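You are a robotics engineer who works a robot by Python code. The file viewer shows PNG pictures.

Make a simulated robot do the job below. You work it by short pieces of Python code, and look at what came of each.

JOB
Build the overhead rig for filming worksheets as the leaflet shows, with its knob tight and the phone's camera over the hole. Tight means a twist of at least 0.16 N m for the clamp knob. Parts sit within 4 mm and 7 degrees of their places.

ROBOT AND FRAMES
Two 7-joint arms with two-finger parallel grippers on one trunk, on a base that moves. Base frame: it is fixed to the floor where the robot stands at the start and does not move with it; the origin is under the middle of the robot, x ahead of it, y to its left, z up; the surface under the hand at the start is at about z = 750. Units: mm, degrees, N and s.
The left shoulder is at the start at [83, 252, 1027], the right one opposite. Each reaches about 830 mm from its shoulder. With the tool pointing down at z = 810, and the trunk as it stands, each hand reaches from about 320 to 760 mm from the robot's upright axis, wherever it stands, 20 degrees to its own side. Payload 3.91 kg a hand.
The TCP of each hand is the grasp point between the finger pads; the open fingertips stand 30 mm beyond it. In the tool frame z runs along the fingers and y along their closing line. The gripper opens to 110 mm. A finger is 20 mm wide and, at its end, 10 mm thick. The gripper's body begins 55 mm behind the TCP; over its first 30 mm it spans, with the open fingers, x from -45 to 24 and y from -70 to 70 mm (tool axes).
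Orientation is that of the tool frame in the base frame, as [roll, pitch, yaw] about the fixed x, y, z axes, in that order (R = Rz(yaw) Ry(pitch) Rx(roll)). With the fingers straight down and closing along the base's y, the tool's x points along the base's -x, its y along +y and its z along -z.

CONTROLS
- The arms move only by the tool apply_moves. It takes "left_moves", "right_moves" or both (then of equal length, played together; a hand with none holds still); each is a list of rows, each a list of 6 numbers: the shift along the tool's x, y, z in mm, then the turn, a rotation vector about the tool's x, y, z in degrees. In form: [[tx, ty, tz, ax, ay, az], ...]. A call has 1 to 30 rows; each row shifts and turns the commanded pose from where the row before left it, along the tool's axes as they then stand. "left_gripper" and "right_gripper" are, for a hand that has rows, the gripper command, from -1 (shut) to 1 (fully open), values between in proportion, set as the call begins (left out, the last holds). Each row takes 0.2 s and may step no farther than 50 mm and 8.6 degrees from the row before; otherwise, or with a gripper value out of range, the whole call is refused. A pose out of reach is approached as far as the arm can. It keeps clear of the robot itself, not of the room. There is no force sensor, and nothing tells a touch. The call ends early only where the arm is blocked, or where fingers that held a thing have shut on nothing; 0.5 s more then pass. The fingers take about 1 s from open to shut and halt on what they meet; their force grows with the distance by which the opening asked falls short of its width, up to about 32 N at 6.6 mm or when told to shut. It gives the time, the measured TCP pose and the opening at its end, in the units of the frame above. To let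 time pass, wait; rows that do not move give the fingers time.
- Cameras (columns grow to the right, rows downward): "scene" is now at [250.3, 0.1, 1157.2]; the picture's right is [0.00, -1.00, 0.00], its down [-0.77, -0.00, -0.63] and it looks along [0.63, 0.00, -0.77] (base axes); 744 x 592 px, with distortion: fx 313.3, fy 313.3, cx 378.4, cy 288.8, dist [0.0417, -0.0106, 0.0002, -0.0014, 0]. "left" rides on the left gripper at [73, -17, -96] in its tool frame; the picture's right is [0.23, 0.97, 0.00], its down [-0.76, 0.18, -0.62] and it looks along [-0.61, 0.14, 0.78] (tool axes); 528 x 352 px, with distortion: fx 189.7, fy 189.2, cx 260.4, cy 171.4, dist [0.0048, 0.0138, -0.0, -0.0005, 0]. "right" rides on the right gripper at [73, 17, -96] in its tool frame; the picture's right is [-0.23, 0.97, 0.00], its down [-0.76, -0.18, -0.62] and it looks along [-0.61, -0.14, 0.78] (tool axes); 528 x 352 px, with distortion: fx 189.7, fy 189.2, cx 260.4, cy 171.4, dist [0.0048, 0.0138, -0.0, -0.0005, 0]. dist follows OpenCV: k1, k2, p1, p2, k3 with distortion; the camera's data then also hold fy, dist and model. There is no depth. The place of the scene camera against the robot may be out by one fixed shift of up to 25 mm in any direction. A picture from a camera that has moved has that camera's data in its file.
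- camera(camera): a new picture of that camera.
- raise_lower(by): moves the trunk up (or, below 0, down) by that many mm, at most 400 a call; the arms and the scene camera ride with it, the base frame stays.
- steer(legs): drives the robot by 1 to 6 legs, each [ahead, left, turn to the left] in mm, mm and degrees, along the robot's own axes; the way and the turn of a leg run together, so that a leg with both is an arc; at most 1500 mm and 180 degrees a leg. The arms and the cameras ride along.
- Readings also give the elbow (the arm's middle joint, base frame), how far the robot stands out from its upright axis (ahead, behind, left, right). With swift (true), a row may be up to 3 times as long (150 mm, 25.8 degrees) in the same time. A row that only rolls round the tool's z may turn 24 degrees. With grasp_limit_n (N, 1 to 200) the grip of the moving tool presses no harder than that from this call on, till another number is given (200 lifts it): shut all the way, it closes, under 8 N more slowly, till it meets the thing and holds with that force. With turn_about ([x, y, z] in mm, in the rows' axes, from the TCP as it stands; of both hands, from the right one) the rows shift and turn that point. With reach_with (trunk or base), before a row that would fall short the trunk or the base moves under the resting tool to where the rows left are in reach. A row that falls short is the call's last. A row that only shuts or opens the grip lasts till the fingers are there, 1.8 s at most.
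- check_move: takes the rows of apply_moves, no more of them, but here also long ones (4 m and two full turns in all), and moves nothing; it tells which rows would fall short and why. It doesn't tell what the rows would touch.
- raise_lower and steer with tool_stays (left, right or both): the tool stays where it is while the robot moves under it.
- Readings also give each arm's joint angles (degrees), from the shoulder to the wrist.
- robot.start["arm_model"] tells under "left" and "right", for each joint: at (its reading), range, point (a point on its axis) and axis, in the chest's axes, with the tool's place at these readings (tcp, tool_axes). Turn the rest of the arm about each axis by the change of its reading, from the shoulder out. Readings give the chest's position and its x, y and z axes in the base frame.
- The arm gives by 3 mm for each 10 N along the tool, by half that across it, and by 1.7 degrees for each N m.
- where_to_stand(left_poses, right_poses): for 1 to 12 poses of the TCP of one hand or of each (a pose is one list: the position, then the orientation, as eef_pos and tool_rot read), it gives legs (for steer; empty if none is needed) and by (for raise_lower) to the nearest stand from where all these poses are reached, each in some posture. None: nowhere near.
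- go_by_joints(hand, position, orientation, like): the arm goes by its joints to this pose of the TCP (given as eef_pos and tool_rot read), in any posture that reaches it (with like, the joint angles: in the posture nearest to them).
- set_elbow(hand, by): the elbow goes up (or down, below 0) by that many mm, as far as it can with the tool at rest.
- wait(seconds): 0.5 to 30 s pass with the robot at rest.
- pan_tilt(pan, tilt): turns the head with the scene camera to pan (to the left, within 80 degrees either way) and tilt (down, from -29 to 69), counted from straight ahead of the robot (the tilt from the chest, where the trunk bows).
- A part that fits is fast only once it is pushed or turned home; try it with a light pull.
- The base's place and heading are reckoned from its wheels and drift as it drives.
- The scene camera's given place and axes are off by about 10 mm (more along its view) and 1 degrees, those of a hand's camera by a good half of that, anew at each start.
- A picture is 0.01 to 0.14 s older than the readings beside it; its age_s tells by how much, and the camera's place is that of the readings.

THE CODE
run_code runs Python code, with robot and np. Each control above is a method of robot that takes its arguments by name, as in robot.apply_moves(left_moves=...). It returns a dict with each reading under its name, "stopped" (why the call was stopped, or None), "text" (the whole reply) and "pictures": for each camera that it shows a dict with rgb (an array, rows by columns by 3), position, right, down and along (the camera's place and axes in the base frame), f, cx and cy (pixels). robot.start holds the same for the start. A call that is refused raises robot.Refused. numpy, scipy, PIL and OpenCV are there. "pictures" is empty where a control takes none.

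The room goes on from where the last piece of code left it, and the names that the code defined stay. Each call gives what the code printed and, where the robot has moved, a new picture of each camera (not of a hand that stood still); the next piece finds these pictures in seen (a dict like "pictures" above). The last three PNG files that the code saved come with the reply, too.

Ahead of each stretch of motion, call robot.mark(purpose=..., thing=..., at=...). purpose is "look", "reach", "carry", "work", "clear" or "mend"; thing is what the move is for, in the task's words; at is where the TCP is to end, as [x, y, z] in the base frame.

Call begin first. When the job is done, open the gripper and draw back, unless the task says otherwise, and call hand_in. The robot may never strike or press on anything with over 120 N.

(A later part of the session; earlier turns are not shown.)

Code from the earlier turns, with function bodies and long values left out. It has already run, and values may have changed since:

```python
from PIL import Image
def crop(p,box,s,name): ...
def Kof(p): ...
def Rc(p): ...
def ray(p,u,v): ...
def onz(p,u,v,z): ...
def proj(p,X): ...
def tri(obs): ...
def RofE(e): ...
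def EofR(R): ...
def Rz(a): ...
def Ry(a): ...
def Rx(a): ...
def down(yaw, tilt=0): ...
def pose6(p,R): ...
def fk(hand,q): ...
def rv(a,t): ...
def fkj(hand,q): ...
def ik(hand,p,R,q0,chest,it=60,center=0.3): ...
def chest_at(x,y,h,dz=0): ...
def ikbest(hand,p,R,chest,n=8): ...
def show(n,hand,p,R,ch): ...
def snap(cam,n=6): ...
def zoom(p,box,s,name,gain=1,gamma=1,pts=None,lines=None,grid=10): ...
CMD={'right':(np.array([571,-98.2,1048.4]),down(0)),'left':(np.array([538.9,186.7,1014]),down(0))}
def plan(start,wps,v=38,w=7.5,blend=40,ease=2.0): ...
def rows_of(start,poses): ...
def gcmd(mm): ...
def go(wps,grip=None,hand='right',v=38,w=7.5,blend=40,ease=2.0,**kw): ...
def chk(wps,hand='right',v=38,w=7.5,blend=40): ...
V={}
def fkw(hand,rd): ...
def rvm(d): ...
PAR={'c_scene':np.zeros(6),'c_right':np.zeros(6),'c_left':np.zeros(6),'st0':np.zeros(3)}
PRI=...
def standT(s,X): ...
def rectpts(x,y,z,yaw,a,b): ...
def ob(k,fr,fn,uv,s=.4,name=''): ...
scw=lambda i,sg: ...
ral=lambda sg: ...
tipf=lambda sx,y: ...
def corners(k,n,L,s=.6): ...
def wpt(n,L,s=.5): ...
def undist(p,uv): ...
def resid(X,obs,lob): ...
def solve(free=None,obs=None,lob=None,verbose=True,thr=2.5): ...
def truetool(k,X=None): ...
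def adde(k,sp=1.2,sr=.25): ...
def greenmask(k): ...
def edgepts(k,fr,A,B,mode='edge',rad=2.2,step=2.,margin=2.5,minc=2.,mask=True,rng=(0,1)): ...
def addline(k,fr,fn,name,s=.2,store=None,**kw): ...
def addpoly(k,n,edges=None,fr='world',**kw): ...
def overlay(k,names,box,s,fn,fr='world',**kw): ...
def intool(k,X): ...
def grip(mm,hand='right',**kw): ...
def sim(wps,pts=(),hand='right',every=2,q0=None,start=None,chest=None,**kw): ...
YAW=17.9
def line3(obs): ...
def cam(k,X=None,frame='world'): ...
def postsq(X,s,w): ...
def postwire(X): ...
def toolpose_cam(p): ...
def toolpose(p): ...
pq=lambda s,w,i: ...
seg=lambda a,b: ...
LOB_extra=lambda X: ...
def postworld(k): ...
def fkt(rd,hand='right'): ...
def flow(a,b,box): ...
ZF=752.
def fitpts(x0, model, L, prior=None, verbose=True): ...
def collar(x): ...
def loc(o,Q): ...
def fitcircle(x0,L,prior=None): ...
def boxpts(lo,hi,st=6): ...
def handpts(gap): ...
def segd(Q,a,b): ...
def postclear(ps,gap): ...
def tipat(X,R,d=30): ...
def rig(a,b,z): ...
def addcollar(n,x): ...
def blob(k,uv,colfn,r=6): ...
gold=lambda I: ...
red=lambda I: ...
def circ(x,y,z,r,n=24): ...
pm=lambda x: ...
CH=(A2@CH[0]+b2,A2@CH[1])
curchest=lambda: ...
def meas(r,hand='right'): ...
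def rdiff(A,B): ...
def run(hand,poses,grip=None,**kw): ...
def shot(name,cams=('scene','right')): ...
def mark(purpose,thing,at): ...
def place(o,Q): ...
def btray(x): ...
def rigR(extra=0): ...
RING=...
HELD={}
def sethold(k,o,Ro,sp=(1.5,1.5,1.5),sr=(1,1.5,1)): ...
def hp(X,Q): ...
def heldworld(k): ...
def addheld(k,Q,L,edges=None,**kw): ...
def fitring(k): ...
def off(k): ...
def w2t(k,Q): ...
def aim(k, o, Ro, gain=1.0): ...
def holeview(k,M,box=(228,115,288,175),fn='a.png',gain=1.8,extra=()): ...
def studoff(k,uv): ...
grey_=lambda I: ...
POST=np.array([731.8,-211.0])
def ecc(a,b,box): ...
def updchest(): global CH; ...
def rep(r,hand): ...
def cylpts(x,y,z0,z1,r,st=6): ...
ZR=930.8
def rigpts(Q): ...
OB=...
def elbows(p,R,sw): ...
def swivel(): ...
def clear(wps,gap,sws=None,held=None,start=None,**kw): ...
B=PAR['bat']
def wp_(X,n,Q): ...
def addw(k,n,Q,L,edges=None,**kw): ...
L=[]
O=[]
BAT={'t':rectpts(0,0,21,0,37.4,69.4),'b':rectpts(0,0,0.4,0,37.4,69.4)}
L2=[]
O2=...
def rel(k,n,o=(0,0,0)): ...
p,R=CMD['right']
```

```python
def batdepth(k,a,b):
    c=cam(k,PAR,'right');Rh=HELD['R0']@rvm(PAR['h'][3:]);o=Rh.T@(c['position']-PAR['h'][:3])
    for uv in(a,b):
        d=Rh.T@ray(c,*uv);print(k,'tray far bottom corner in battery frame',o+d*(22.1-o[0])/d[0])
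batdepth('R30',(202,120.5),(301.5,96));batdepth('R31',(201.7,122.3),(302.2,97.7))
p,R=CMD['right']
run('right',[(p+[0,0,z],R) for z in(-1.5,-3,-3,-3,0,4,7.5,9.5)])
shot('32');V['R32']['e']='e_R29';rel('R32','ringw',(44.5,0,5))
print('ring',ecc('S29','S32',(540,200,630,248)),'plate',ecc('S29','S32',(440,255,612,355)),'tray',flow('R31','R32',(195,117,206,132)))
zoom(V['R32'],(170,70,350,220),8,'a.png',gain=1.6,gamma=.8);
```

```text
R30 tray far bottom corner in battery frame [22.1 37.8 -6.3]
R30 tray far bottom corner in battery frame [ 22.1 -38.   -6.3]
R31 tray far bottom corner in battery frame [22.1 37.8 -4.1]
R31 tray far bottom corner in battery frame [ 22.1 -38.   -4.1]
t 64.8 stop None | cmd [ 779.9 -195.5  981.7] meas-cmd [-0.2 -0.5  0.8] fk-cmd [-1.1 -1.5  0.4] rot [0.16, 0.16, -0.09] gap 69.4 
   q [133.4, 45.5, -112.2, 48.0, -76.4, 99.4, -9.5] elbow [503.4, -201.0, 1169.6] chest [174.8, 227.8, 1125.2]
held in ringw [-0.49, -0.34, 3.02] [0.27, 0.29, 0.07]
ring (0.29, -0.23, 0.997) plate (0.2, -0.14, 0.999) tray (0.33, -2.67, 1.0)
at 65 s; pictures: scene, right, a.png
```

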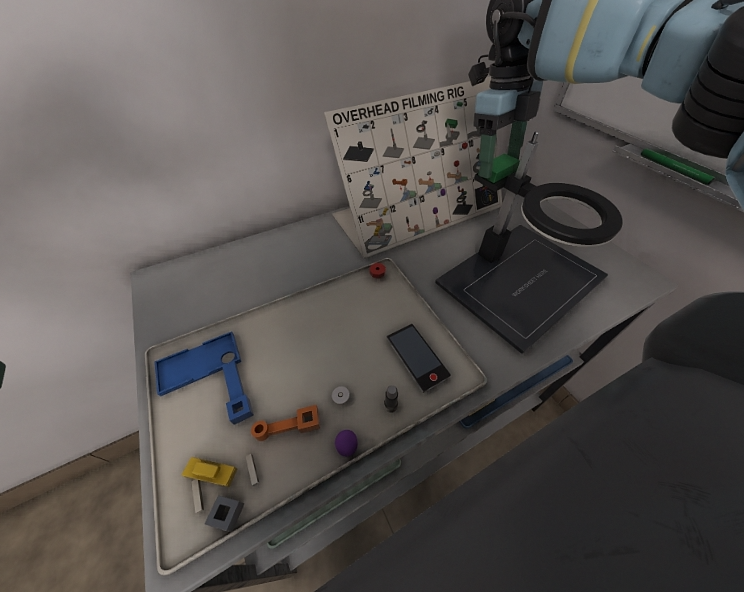

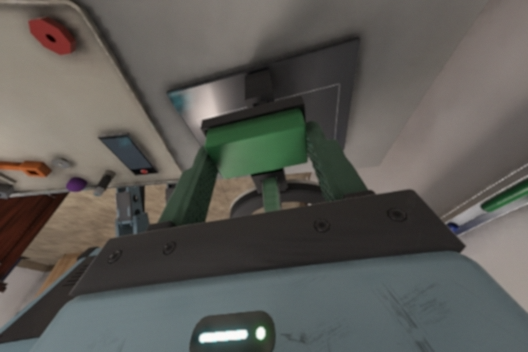

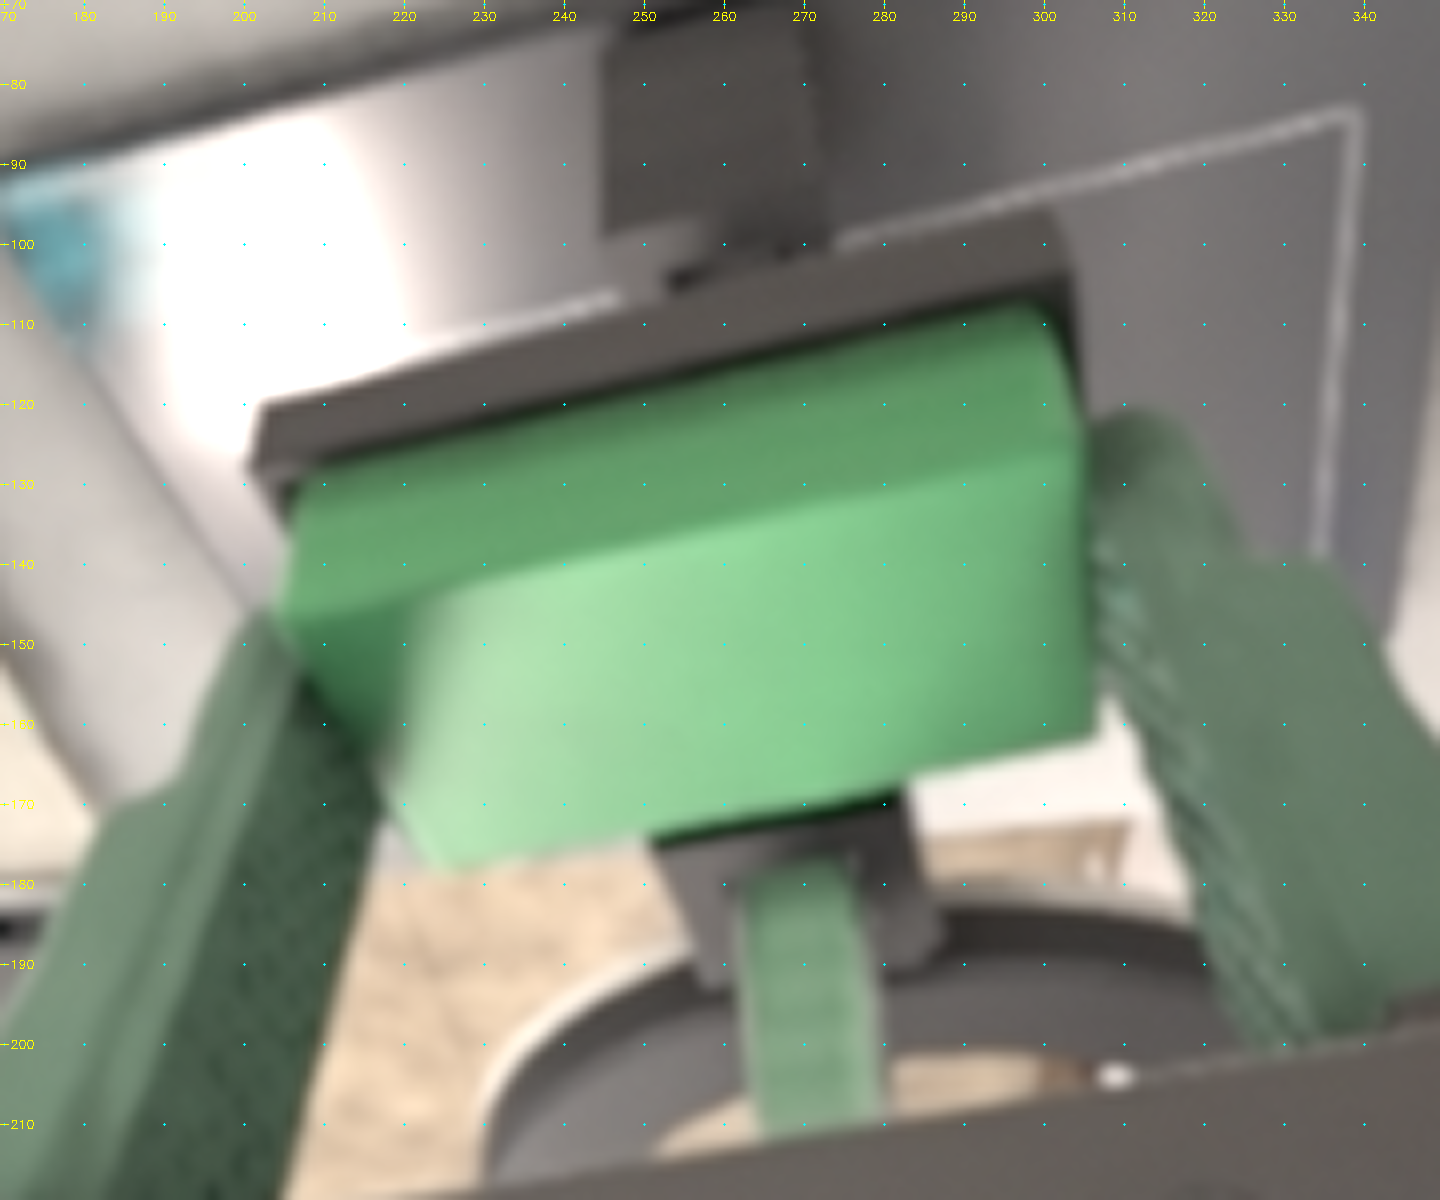

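```python
print('stud',ecc('S29','S31',(527,126,543,147)),ecc('S29','S32',(527,126,543,147)),ecc('S13','S29',(527,126,543,147)))
p,R=CMD['right']
run('right',[(p+[0,0,z],R) for z in(-3,-7,-11,-14,-15.5)])
shot('33');print('ring',ecc('S29','S33',(540,200,630,248)),'plate',ecc('S29','S33',(440,255,612,355)),'tray',flow('R31','R33',(195,117,206,132)),'stud',ecc('S29','S33',(527,126,543,147)))
run('right',[(p+[0,0,z],R) for z in(-12,-7,-3,-1)])
shot('34');print('ring',ecc('S29','S34',(540,200,630,248)),'plate',ecc('S29','S34',(440,255,612,355)),'tray',flow('R31','R34',(195,117,206,132)))
Image.fromarray(np.vstack([zoom(V[k],(180,85,330,200),6,None,gain=1.6,gamma=.8) for k in('R33','R34')])).save('a.png')
```

```text
stud (-0.91, -0.14, 0.931) (0.54, -0.7, 0.863) (-0.26, 1.6, 0.769)
t 66.0 stop None | cmd [ 779.9 -195.5  966.2] meas-cmd [0.8 0.7 9.4] fk-cmd [-0.6  0.7  8.5] rot [-0.03, 0.1, -0.25] gap 69.4 
   q [132.4, 45.3, -112.0, 47.9, -76.6, 98.6, -9.5] elbow [505.0, -200.1, 1166.7] chest [174.3, 228.7, 1125.2]
ring (1.43, -4.39, 0.935) plate (-0.03, -0.18, 0.999) tray (0.0, 0.17, 1.0) stud (-1.27, -0.26, 0.922)
t 67.1 stop None | cmd [ 779.9 -195.5  980.7] meas-cmd [-0.2 -1.1  0.1] fk-cmd [-1.3 -0.5 -0. ] rot [0.06, 0.13, -0.27] gap 69.4 
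   q [133.1, 45.5, -111.8, 48.1, -76.6, 99.5, -9.4] elbow [506.1, -199.9, 1170.9] chest [175.0, 227.2, 1124.5]
ring (0.27, -0.24, 0.997) plate (0.22, -0.13, 0.999) tray (0.5, -1.83, 1.0)
at 67 s; pictures: scene, a.png
```

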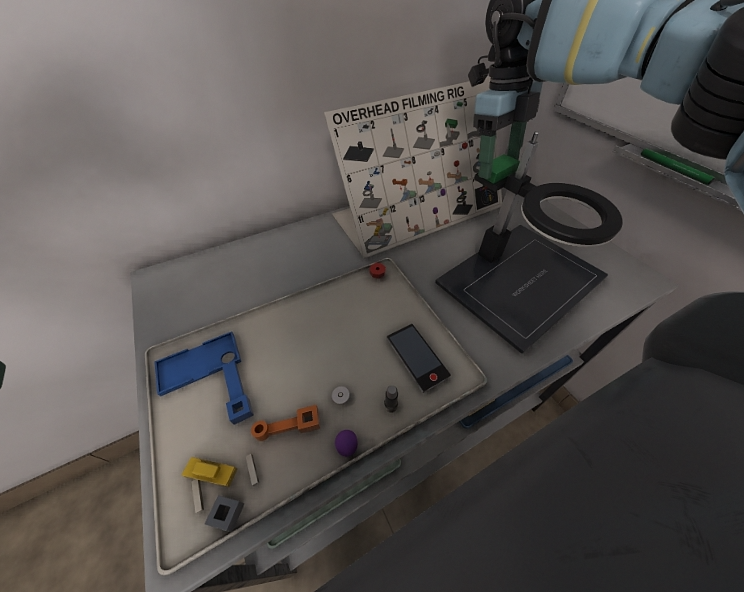

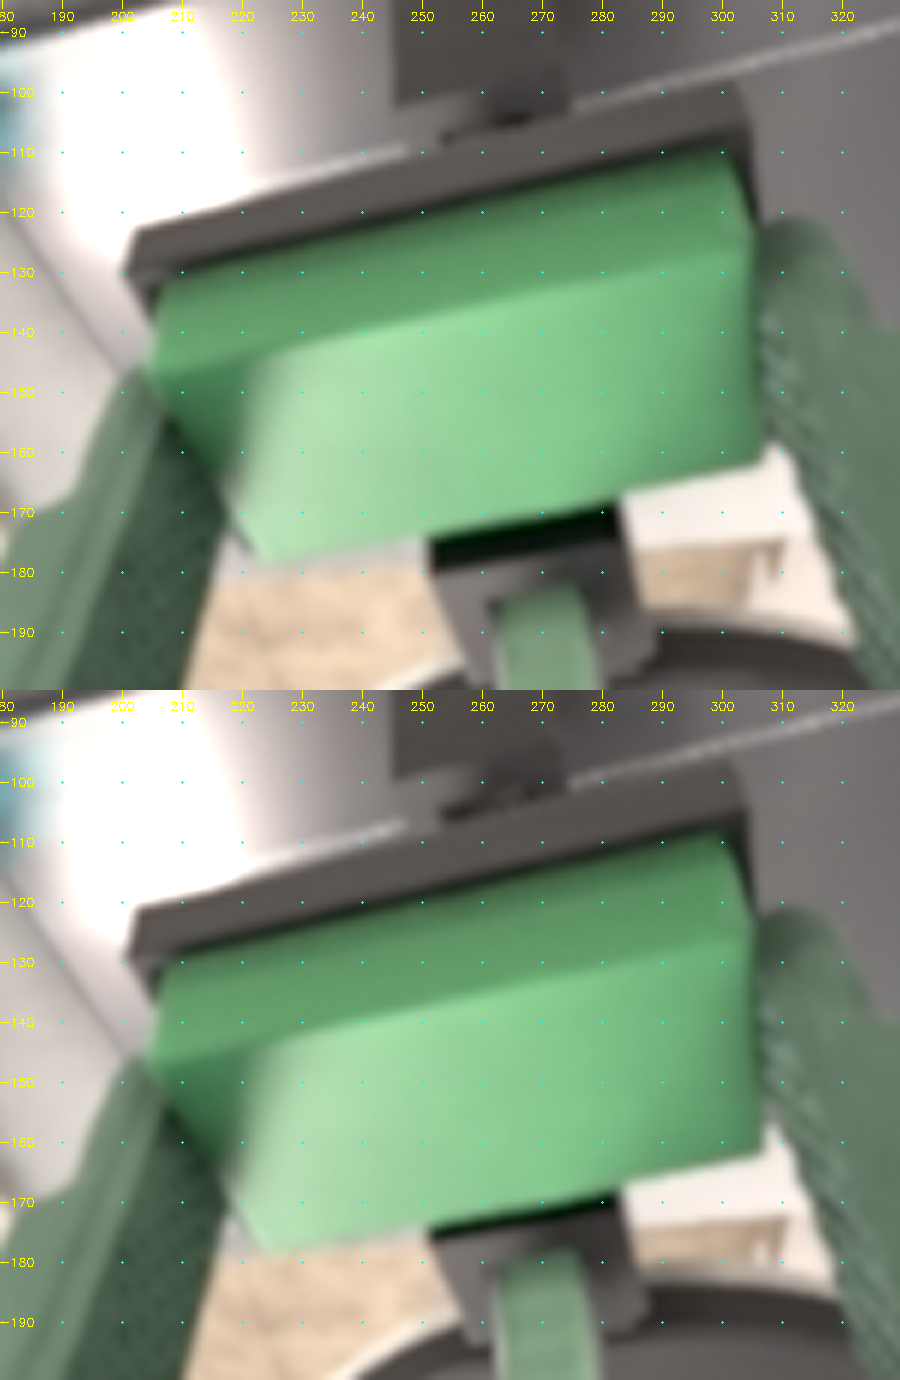

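```python
zoom(V['S12'],(240,380,360,485),12,'a.png',gain=1.8)
zoom(V['S10'],(50,415,170,525),12,'b.png',gain=1.5)
zoom(V['L12'],(185,0,275,95),12,'c.png',gain=1.3);
```

```text
at 67 s; pictures: a.png, b.png, c.png
```

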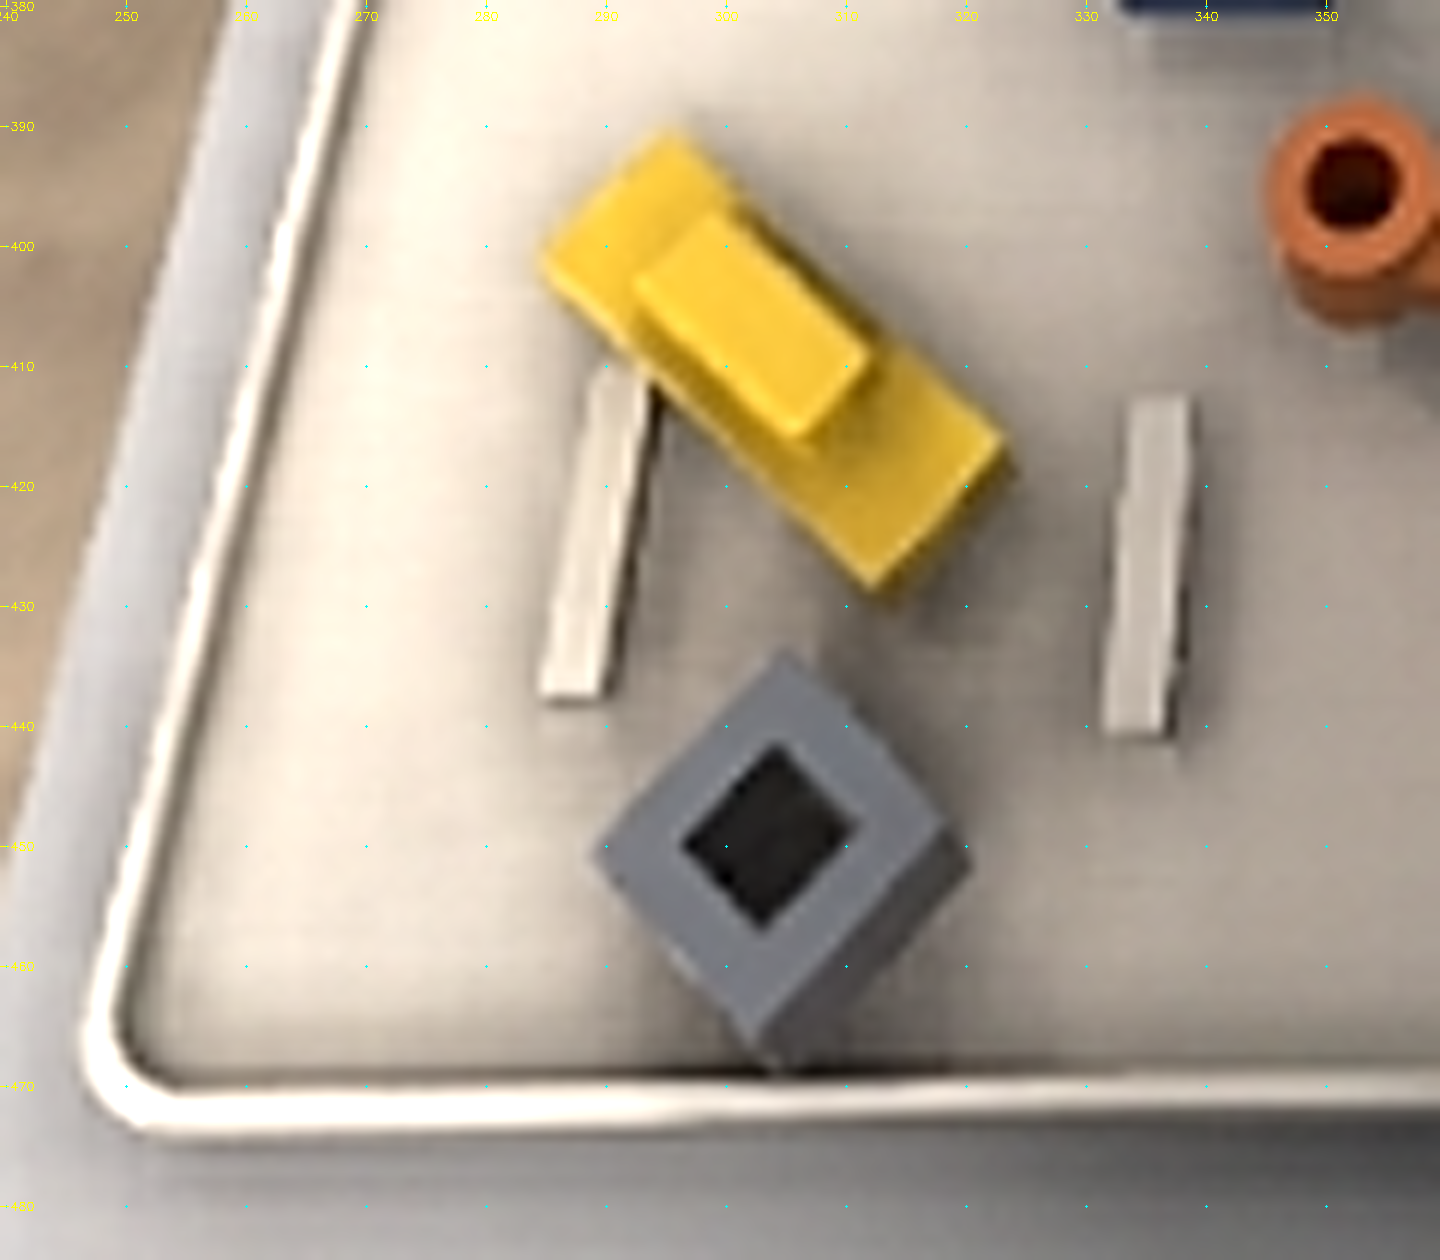

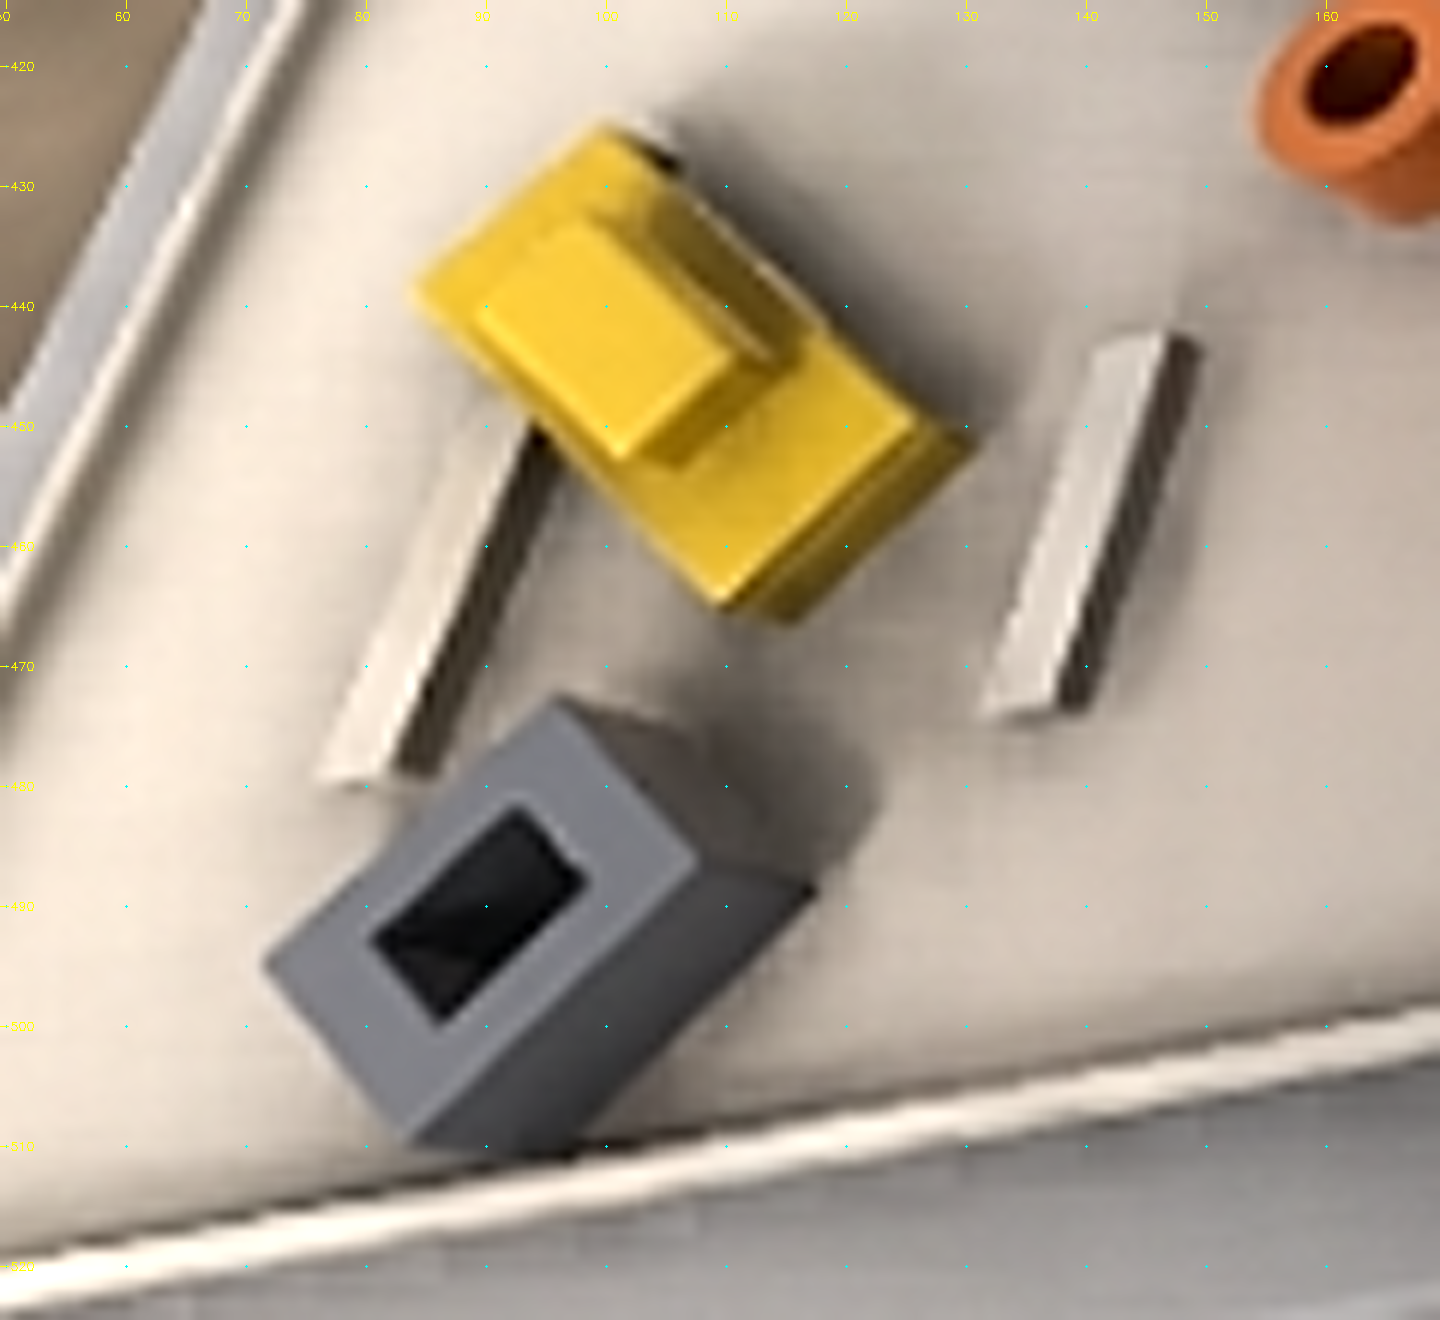

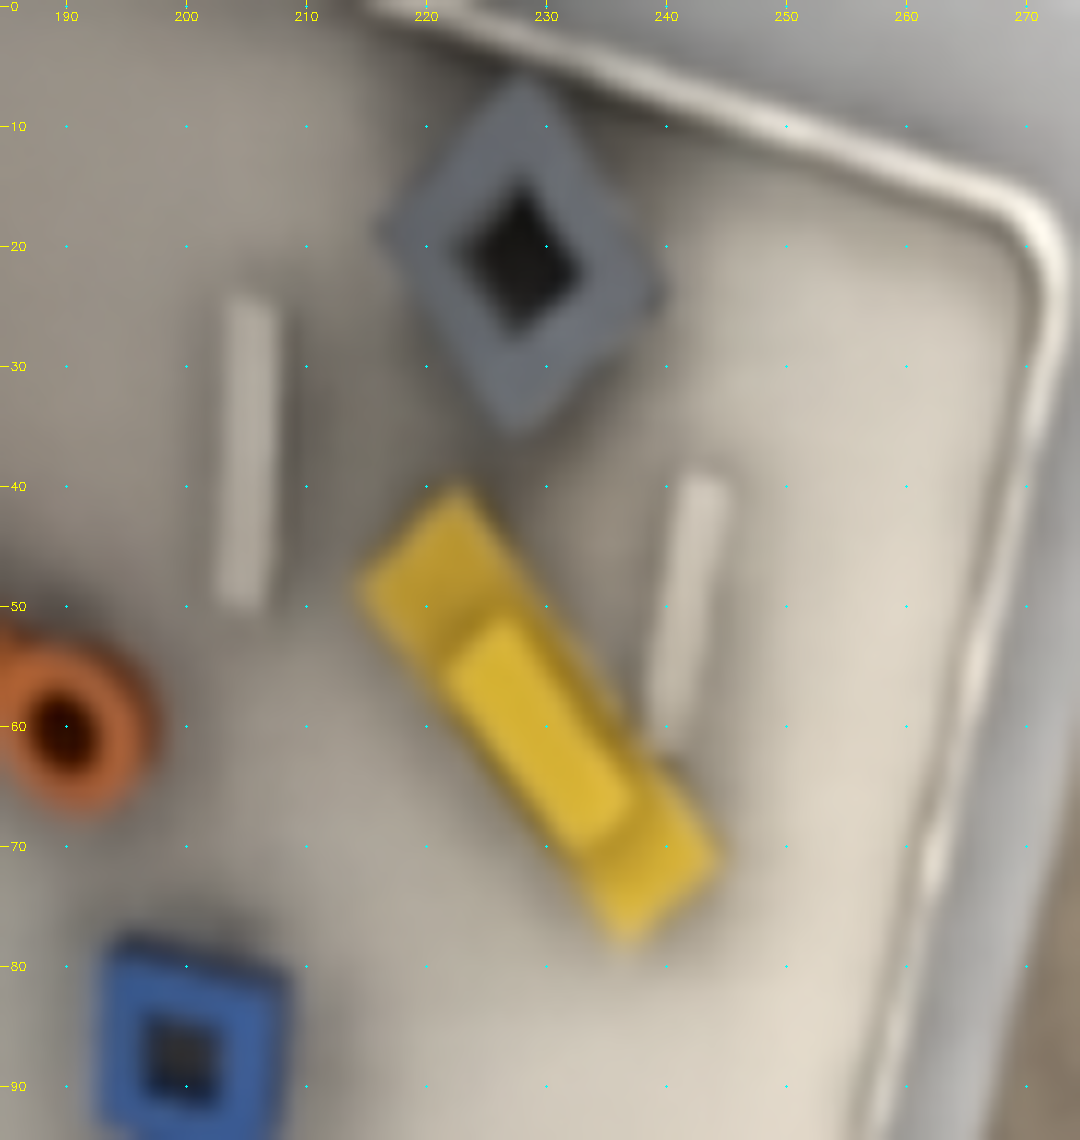

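```python
def clipm(x): return np.vstack([rectpts(x[0],x[1],x[2],x[3],x[4],x[5]),rectpts(x[0],x[1],x[6],x[3],x[7],x[8]),rectpts(x[0],x[1],ZF,x[3],x[4],x[5])])
clip=fitpts([510,385,765,54,68,22,778,30,14],clipm,[('S12',0,284,401),('S12',3,295.3,390),('S12',2,323.3,416),('S12',1,312,428.7),('S12',4,292,403.3),('S12',7,299,396.7),('S12',6,312.3,409),('S12',5,305.7,416.5),('S10',0,83.3,438.7),('S10',3,100,424.3),('S10',2,126,449.7),('S10',1,109.3,465),('S10',4,88.5,440.7),('S10',6,111,444),('S10',5,101,453),('S10',10,131.3,451.3),('S10',9,115.3,466.7),('L12',0,244.7,71),('L12',3,236.7,79.3),('L12',2,214,48.5),('L12',1,222.7,39.7),('L12',5,226.7,50.5),('L12',6,221.3,56),('L12',4,237.7,66),('S5',0,14.3,439),('S5',3,36.5,422),('S5',2,65.3,452.7),('S5',1,42.3,472.5),('S5',10,72.7,455),('S5',9,51,474)])
bar1=tri([(cam('S12'),287,437.3),(cam('S10'),79,479.5),(cam('L12'),243.3,39)])[0];bar2=tri([(cam('S12'),334,440.3),(cam('S10'),134,473.7),(cam('L12'),205.3,24)])[0];print(bar1,bar2)
rimc=tri([(cam('S12'),249,470.5),(cam('L12'),271,18),(cam('S10'),24.5,523)]);print(rimc)
ra,rb=onz(cam('S12'),260,472.3,762),onz(cam('S12'),590,471.5,762);print(ra,rb)
OB['rim']=np.vstack([np.linspace(ra,rb,300)+[dx,0,0] for dx in(-2,2)])
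OB['bars']=np.vstack([place([b[0],b[1],ZF,8],boxpts([0,-4,0],[42,4,9],2)) for b in(bar1,bar2)])
OB['clip']=place([clip[0],clip[1],ZF,clip[3]],np.vstack([boxpts([-34,-12,0],[34,12,clip[2]-ZF],2),boxpts([-16,-7,0],[16,7,clip[6]-ZF],2)]))
OB['bat']=rigpts(boxpts([25,-35,ZR+5],[64,35,ZR+28],3))
G=PAR['grey']
for yw in(G[3]-180,G[3]-270):
    Rs=down(yw,-22);clear([tipat([G[0],G[1],762],Rs)],40,start=tipat([G[0],G[1],820],Rs),sws=[15]);show('g','right',*tipat([G[0],G[1],762],Rs),CH)
```

```text
[502.2, 395.8, 764.7, 57.7, 64.9, 22.7, 774.5, 30.9, 13.7] rms 0.29 max 1.2
[460.6 409.  759.2] [464.9 338.7 760.8]
(array([413.7, 445.8, 761. ]), [array([ 0.5, -0.7]), array([ 0.3, -0.3]), array([-0.1,  0.2])])
[412.4 430.  762. ] [473.4 -18.3 762. ]
hand {'fing/rim': 1, 'fing/bars': 8, 'fing/clip': 5}
  swivel 15 arm clearance 136 at 6/7
g 
     26 [ 102.    3. -105.  114.   47.  -75. -110.] [ 542.   38. 1011.]
     25 [ 104.    2. -106.  114. -132.   74.   72.] [ 544.   41. 1022.]
hand {'fing/rim': 1, 'fing/bars': 3, 'fing/clip': 16}
  swivel 15 arm clearance 137 at 6/7
g 
     4 [ 107.  -19. -108.   92.   69.  -97.  -25.] [ 506.  152. 1043.]
at 67 s; pictures: none, as the robot has not moved
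```

```python
p,R=CMD['right'];p1=p-[0,0,3.2]
Rs=down(G[3]-180,-20)
wp=[tipat(rig(35,130,975),down(-155,3)),tipat([G[0]+25,G[1]-30,860],Rs),tipat([G[0],G[1],800],Rs),tipat([G[0]-.3,G[1]+.5,779],Rs)+(20,)]
st=(p1-42*R[:,2],R)
clear([st],82,start=(p1,R));clear(wp,82,start=st);clear(wp,40,start=st);sim(wp,start=st,every=4)
run('right',[(p1,R)])
mark('clear','battery',st[0])
run('right',[(p1,R)]*2+plan((p1,R),[st],v=25),grip=82)
shot('35')
zoom(V['R35'],(170,40,350,190),7,'a.png',gain=1.6,gamma=.8);
```

```text
hand {'body/post': 16, 'fing/ring': 9, 'fing/bat': 6}
  swivel 1 arm clearance 59 at 0/6
  swivel 16 arm clearance 67 at 0/6
  swivel 31 arm clearance 73 at 0/6
hand {'fing/post': 31, 'fing/ring': 35, 'fing/rim': 17, 'fing/bars': 15, 'fing/clip': 18, 'fing/bat': 20}
  swivel 1 arm clearance 91 at 0/63
  swivel 16 arm clearance 99 at 0/63
  swivel 31 arm clearance 106 at 0/63
hand {'fing/post': 32, 'fing/ring': 38, 'fing/rim': 14, 'fing/bars': 17, 'fing/clip': 18, 'fing/bat': 22}
  swivel 1 arm clearance 91 at 0/63
  swivel 16 arm clearance 99 at 0/63
  swivel 31 arm clearance 106 at 0/63
0 e0 [ 135.   44. -109.   46.  -78.  103.  -10.] el [ 509. -193. 1181.] wr [ 816. -174. 1205.]
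4 e0 [134.  54. -99.  88. -80.  95.  16.] el [ 476. -241. 1169.] wr [ 725.  -60. 1190.]
8 e0 [127.  51. -94. 112. -85.  86.  33.] el [ 491. -227. 1149.] wr [ 630.   48. 1156.]
12 e0 [122.  37. -93. 124. -97.  79.  51.] el [ 536. -155. 1129.] wr [ 538.  154. 1118.]
16 e0 [ 117.   14.  -96.  123. -111.   77.   66.] el [ 564.  -28. 1106.] wr [ 450.  257. 1077.]
20 e0 [ 109.    1. -105.  115. -125.   74.   72.] el [ 550.   49. 1050.] wr [403. 314. 991.]
21 e0 [ 108.    1. -106.  114. -126.   73.   72.] el [ 549.   49. 1046.] wr [403. 314. 986.]
t 67.6 stop None | cmd [ 779.9 -195.5  977.5] meas-cmd [ 0.7 -1.   0.9] fk-cmd [-0.9 -0.2  0.2] rot [0.0, 0.0, -0.25] gap 69.4 
   q [132.8, 45.5, -111.8, 48.2, -76.7, 99.1, -9.3] elbow [501.2, -201.7, 1168.8] chest [174.9, 227.3, 1124.5]
t 69.5 stop None | cmd [ 787.5 -193.  1018.8] meas-cmd [ 0.3 -0.7  0. ] fk-cmd [-0.9 -0.7 -0. ] rot [0.06, 0.13, -0.17] gap 82.1 
   q [135.3, 41.9, -111.0, 41.4, -77.0, 103.8, -12.4] elbow [510.5, -183.2, 1182.3] chest [175.0, 227.2, 1124.5]
at 70 s; pictures: scene, right, a.png
```

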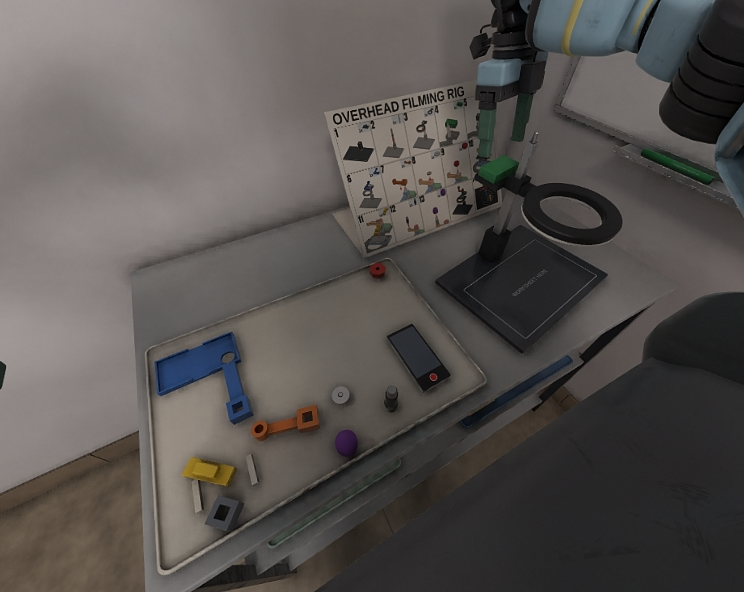

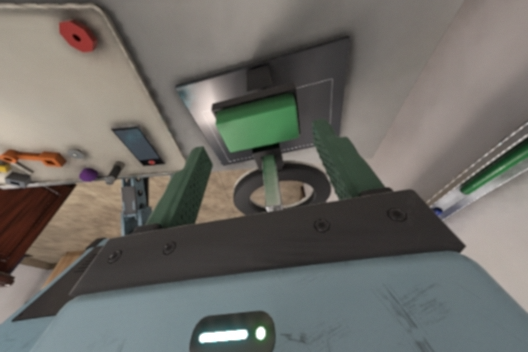

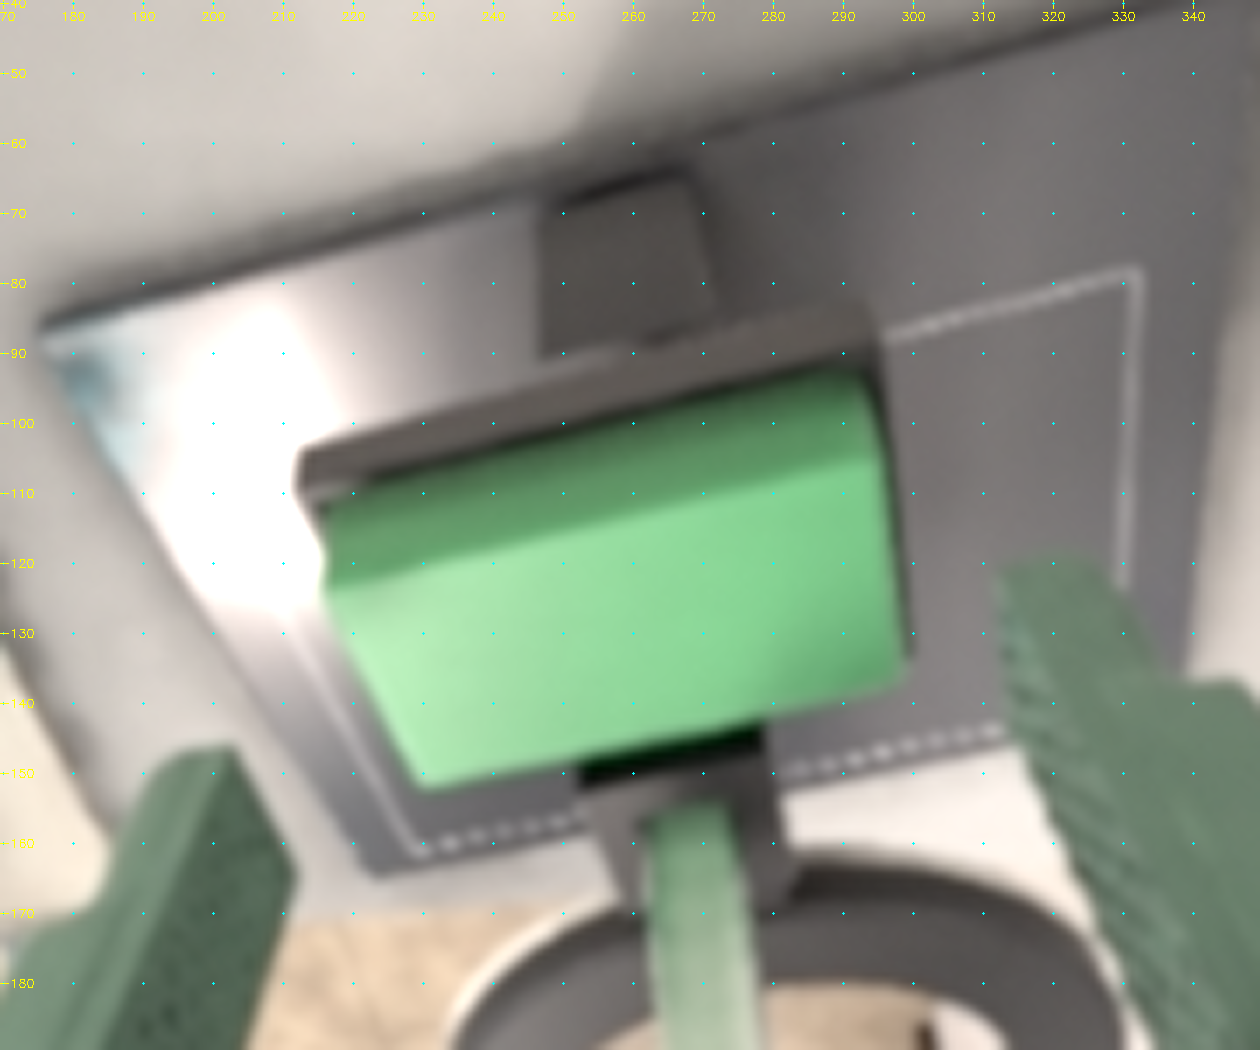

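```python
wp=[tipat(rig(35,130,965),down(-155,3)),tipat([G[0]+40,G[1]-30,845],Rs),tipat([G[0],G[1],800],Rs),tipat([G[0],G[1]+.8,767.3],Rs)+(16,)]
chk(wp)
mark('reach','spacer',wp[-1][0])
go(wp,grip=42,v=42);print('swivel',swivel())
shot('36')
overlay('R36',['grey_o','grey_i',clipm(clip)[:4],clipm(clip)[4:8]],(170,0,420,220),6,'a.png',gain=1.3,gamma=.8);
```

```text
23 rows: every row is in reach
t 74.1 stop None | cmd [438.9 368.4 795.5] meas-cmd [ 0.9 -0.9 -1.2] fk-cmd [-0.3 -0.7 -0.4] rot [-0.22, 0.03, -0.3] gap 41.9 
   q [116.3, -2.9, -114.0, 113.4, -123.3, 64.1, 79.2] elbow [551.1, 69.9, 1088.3] chest [175.3, 226.6, 1123.8]
swivel 12.581015788018197
at 74 s; pictures: scene, right, a.png
```

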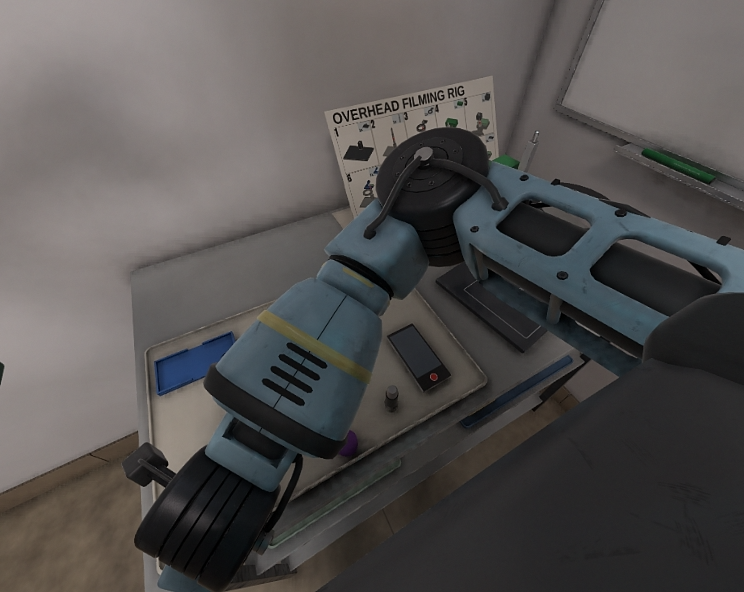

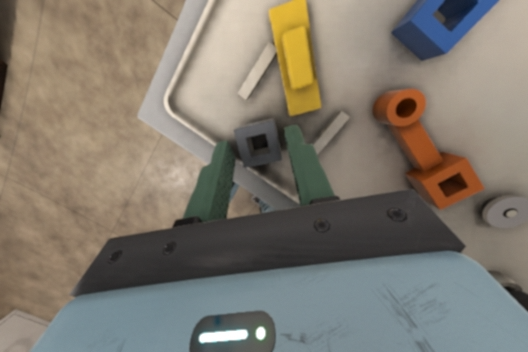

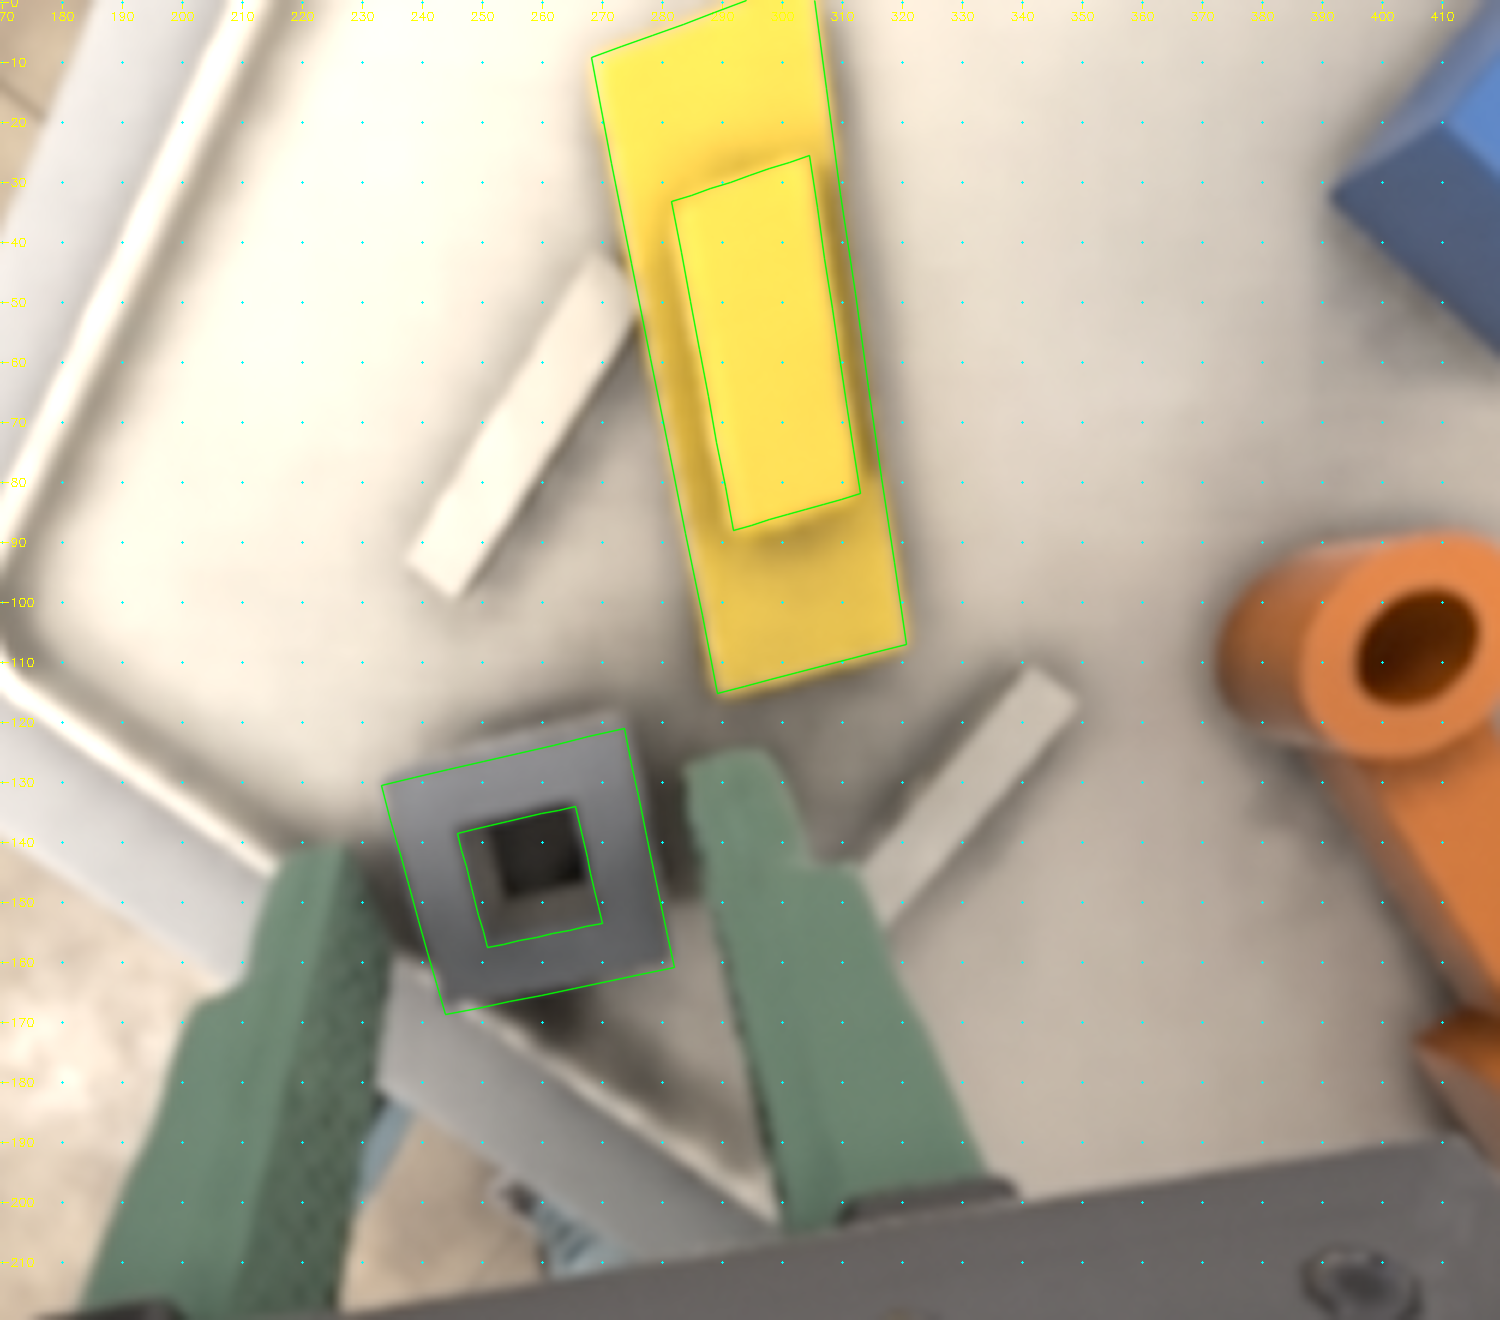

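```python
grip(0)
shot('37')
def collarM(h): return {'ht':rectpts(0,0,h,0,14.6,14.6),'hb':rectpts(0,0,0,0,14.6,14.6),'co':rectpts(0,0,h,0,29.8,29.8),'cb':rectpts(0,0,0,0,29.8,29.8)}
SP=collarM(22)
sethold('R37',[G[0],G[1],ZF],Rz(G[3]),(1.2,1,.8),(.4,.4,.7))
def fitcol(k,M,verbose=True,extra=None):
    for it in range(2):
        L=[];addheld(k,M['ht'],L,[2,3],s=.3,minc=1,rad=2);addheld(k,M['hb'],L,[0,1],s=.4,minc=1,rad=2);addheld(k,M['co'],L,[0,1],s=.4,minc=1,rad=2,mask=False)
        if extra: extra(L)
        solve(['h'],[],L,verbose and it==1)
    print([l[5] for l in L])
fitcol('R37',SP);holeview('R37',SP,gain=1.3)
def aimT(o,Ro,bias=(-.9,-.6,.8),rb=(0,0,0)):
    # commanded pose that puts the held origin at o with axes Ro
    R=rvm(-np.array(rb))@Ro@(HELD['R0']@rvm(PAR['h'][3:])).T;return np.array(o)-R@PAR['h'][:3]-bias,R
t=aimT(rig(0,0,1020.5),rigR());print(t[0],rdiff(t[1],down(YAW-180,-20)))
p,R=CMD['right']
wp=[(p+[0,0,55],R),tipat([600,120,985],down(-145,-20)),(t[0]+Rz(YAW)@[-8,45,48],t[1]),(t[0]+[0,0,42],t[1]),(t[0]+[0,0,18],t[1],16),t+(8,)]
sim(wp,every=4);clear(wp,30,held=hp(PAR,boxpts([-15,-15,0],[15,15,22],30)));chk(wp)
```

```text
t 74.8 stop None | cmd [438.9 368.4 795.5] meas-cmd [ 1.  -0.7 -1.1] fk-cmd [-0.3 -0.1  0.2] rot [0.05, 0.08, -0.14] gap 29.1 
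   q [116.3, -2.9, -113.9, 113.4, -123.3, 64.1, 79.3] elbow [551.1, 69.9, 1088.3] chest [175.3, 226.7, 1123.8]
rms 0.39 18
  h [-4.91, -0.39, 44.38, -0.14, 0.0, -0.06] +- [0.43, 0.22, 0.66, 0.38, 0.36, 0.58]
  bad: []
['h2', 'h3', 'h0', 'h1', 'h0', 'h1']
[ 722.8 -214.1 1063.1] [0.13, 0.06, -0.14]
0 e0 [ 115.   -2. -111.  114. -123.   67.   77.] el [ 552.   63. 1083.] wr [403. 314. 983.]
4 e0 [ 122.   16. -100.  127. -112.   74.   73.] el [ 564.  -36. 1127.] wr [ 442.  244. 1077.]
8 e0 [ 127.   39.  -92.  132. -100.   78.   62.] el [ 528. -169. 1154.] wr [ 502.  139. 1149.]
12 e0 [130.  59. -84. 126. -90.  85.  44.] el [ 459. -261. 1155.] wr [ 557.   26. 1210.]
16 e0 [130.  71. -78. 112. -87.  92.  26.] el [ 402. -306. 1146.] wr [ 603.  -99. 1255.]
20 e0 [130.  73. -75.  88. -89.  96.   6.] el [ 393. -311. 1147.] wr [ 656. -225. 1284.]
24 e0 [124.  75. -75.  89. -90.  91.   5.] el [ 385. -317. 1134.] wr [ 661. -234. 1244.]
25 e0 [124.  75. -74.  89. -90.  91.   5.] el [ 384. -317. 1133.] wr [ 661. -234. 1242.]
hand {'fing/post': 11, 'held/post': 11, 'fing/rim': 5, 'held/rim': 2, 'fing/bars': 15, 'held/bars': 21, 'fing/clip': 10, 'held/clip': 12}
  swivel -2 arm clearance 104 at 20/69
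  swivel 13 arm clearance 146 at 0/69
  swivel 28 arm clearance 146 at 0/69
26 rows: every row is in reach
at 75 s; pictures: scene, right, a.png
```

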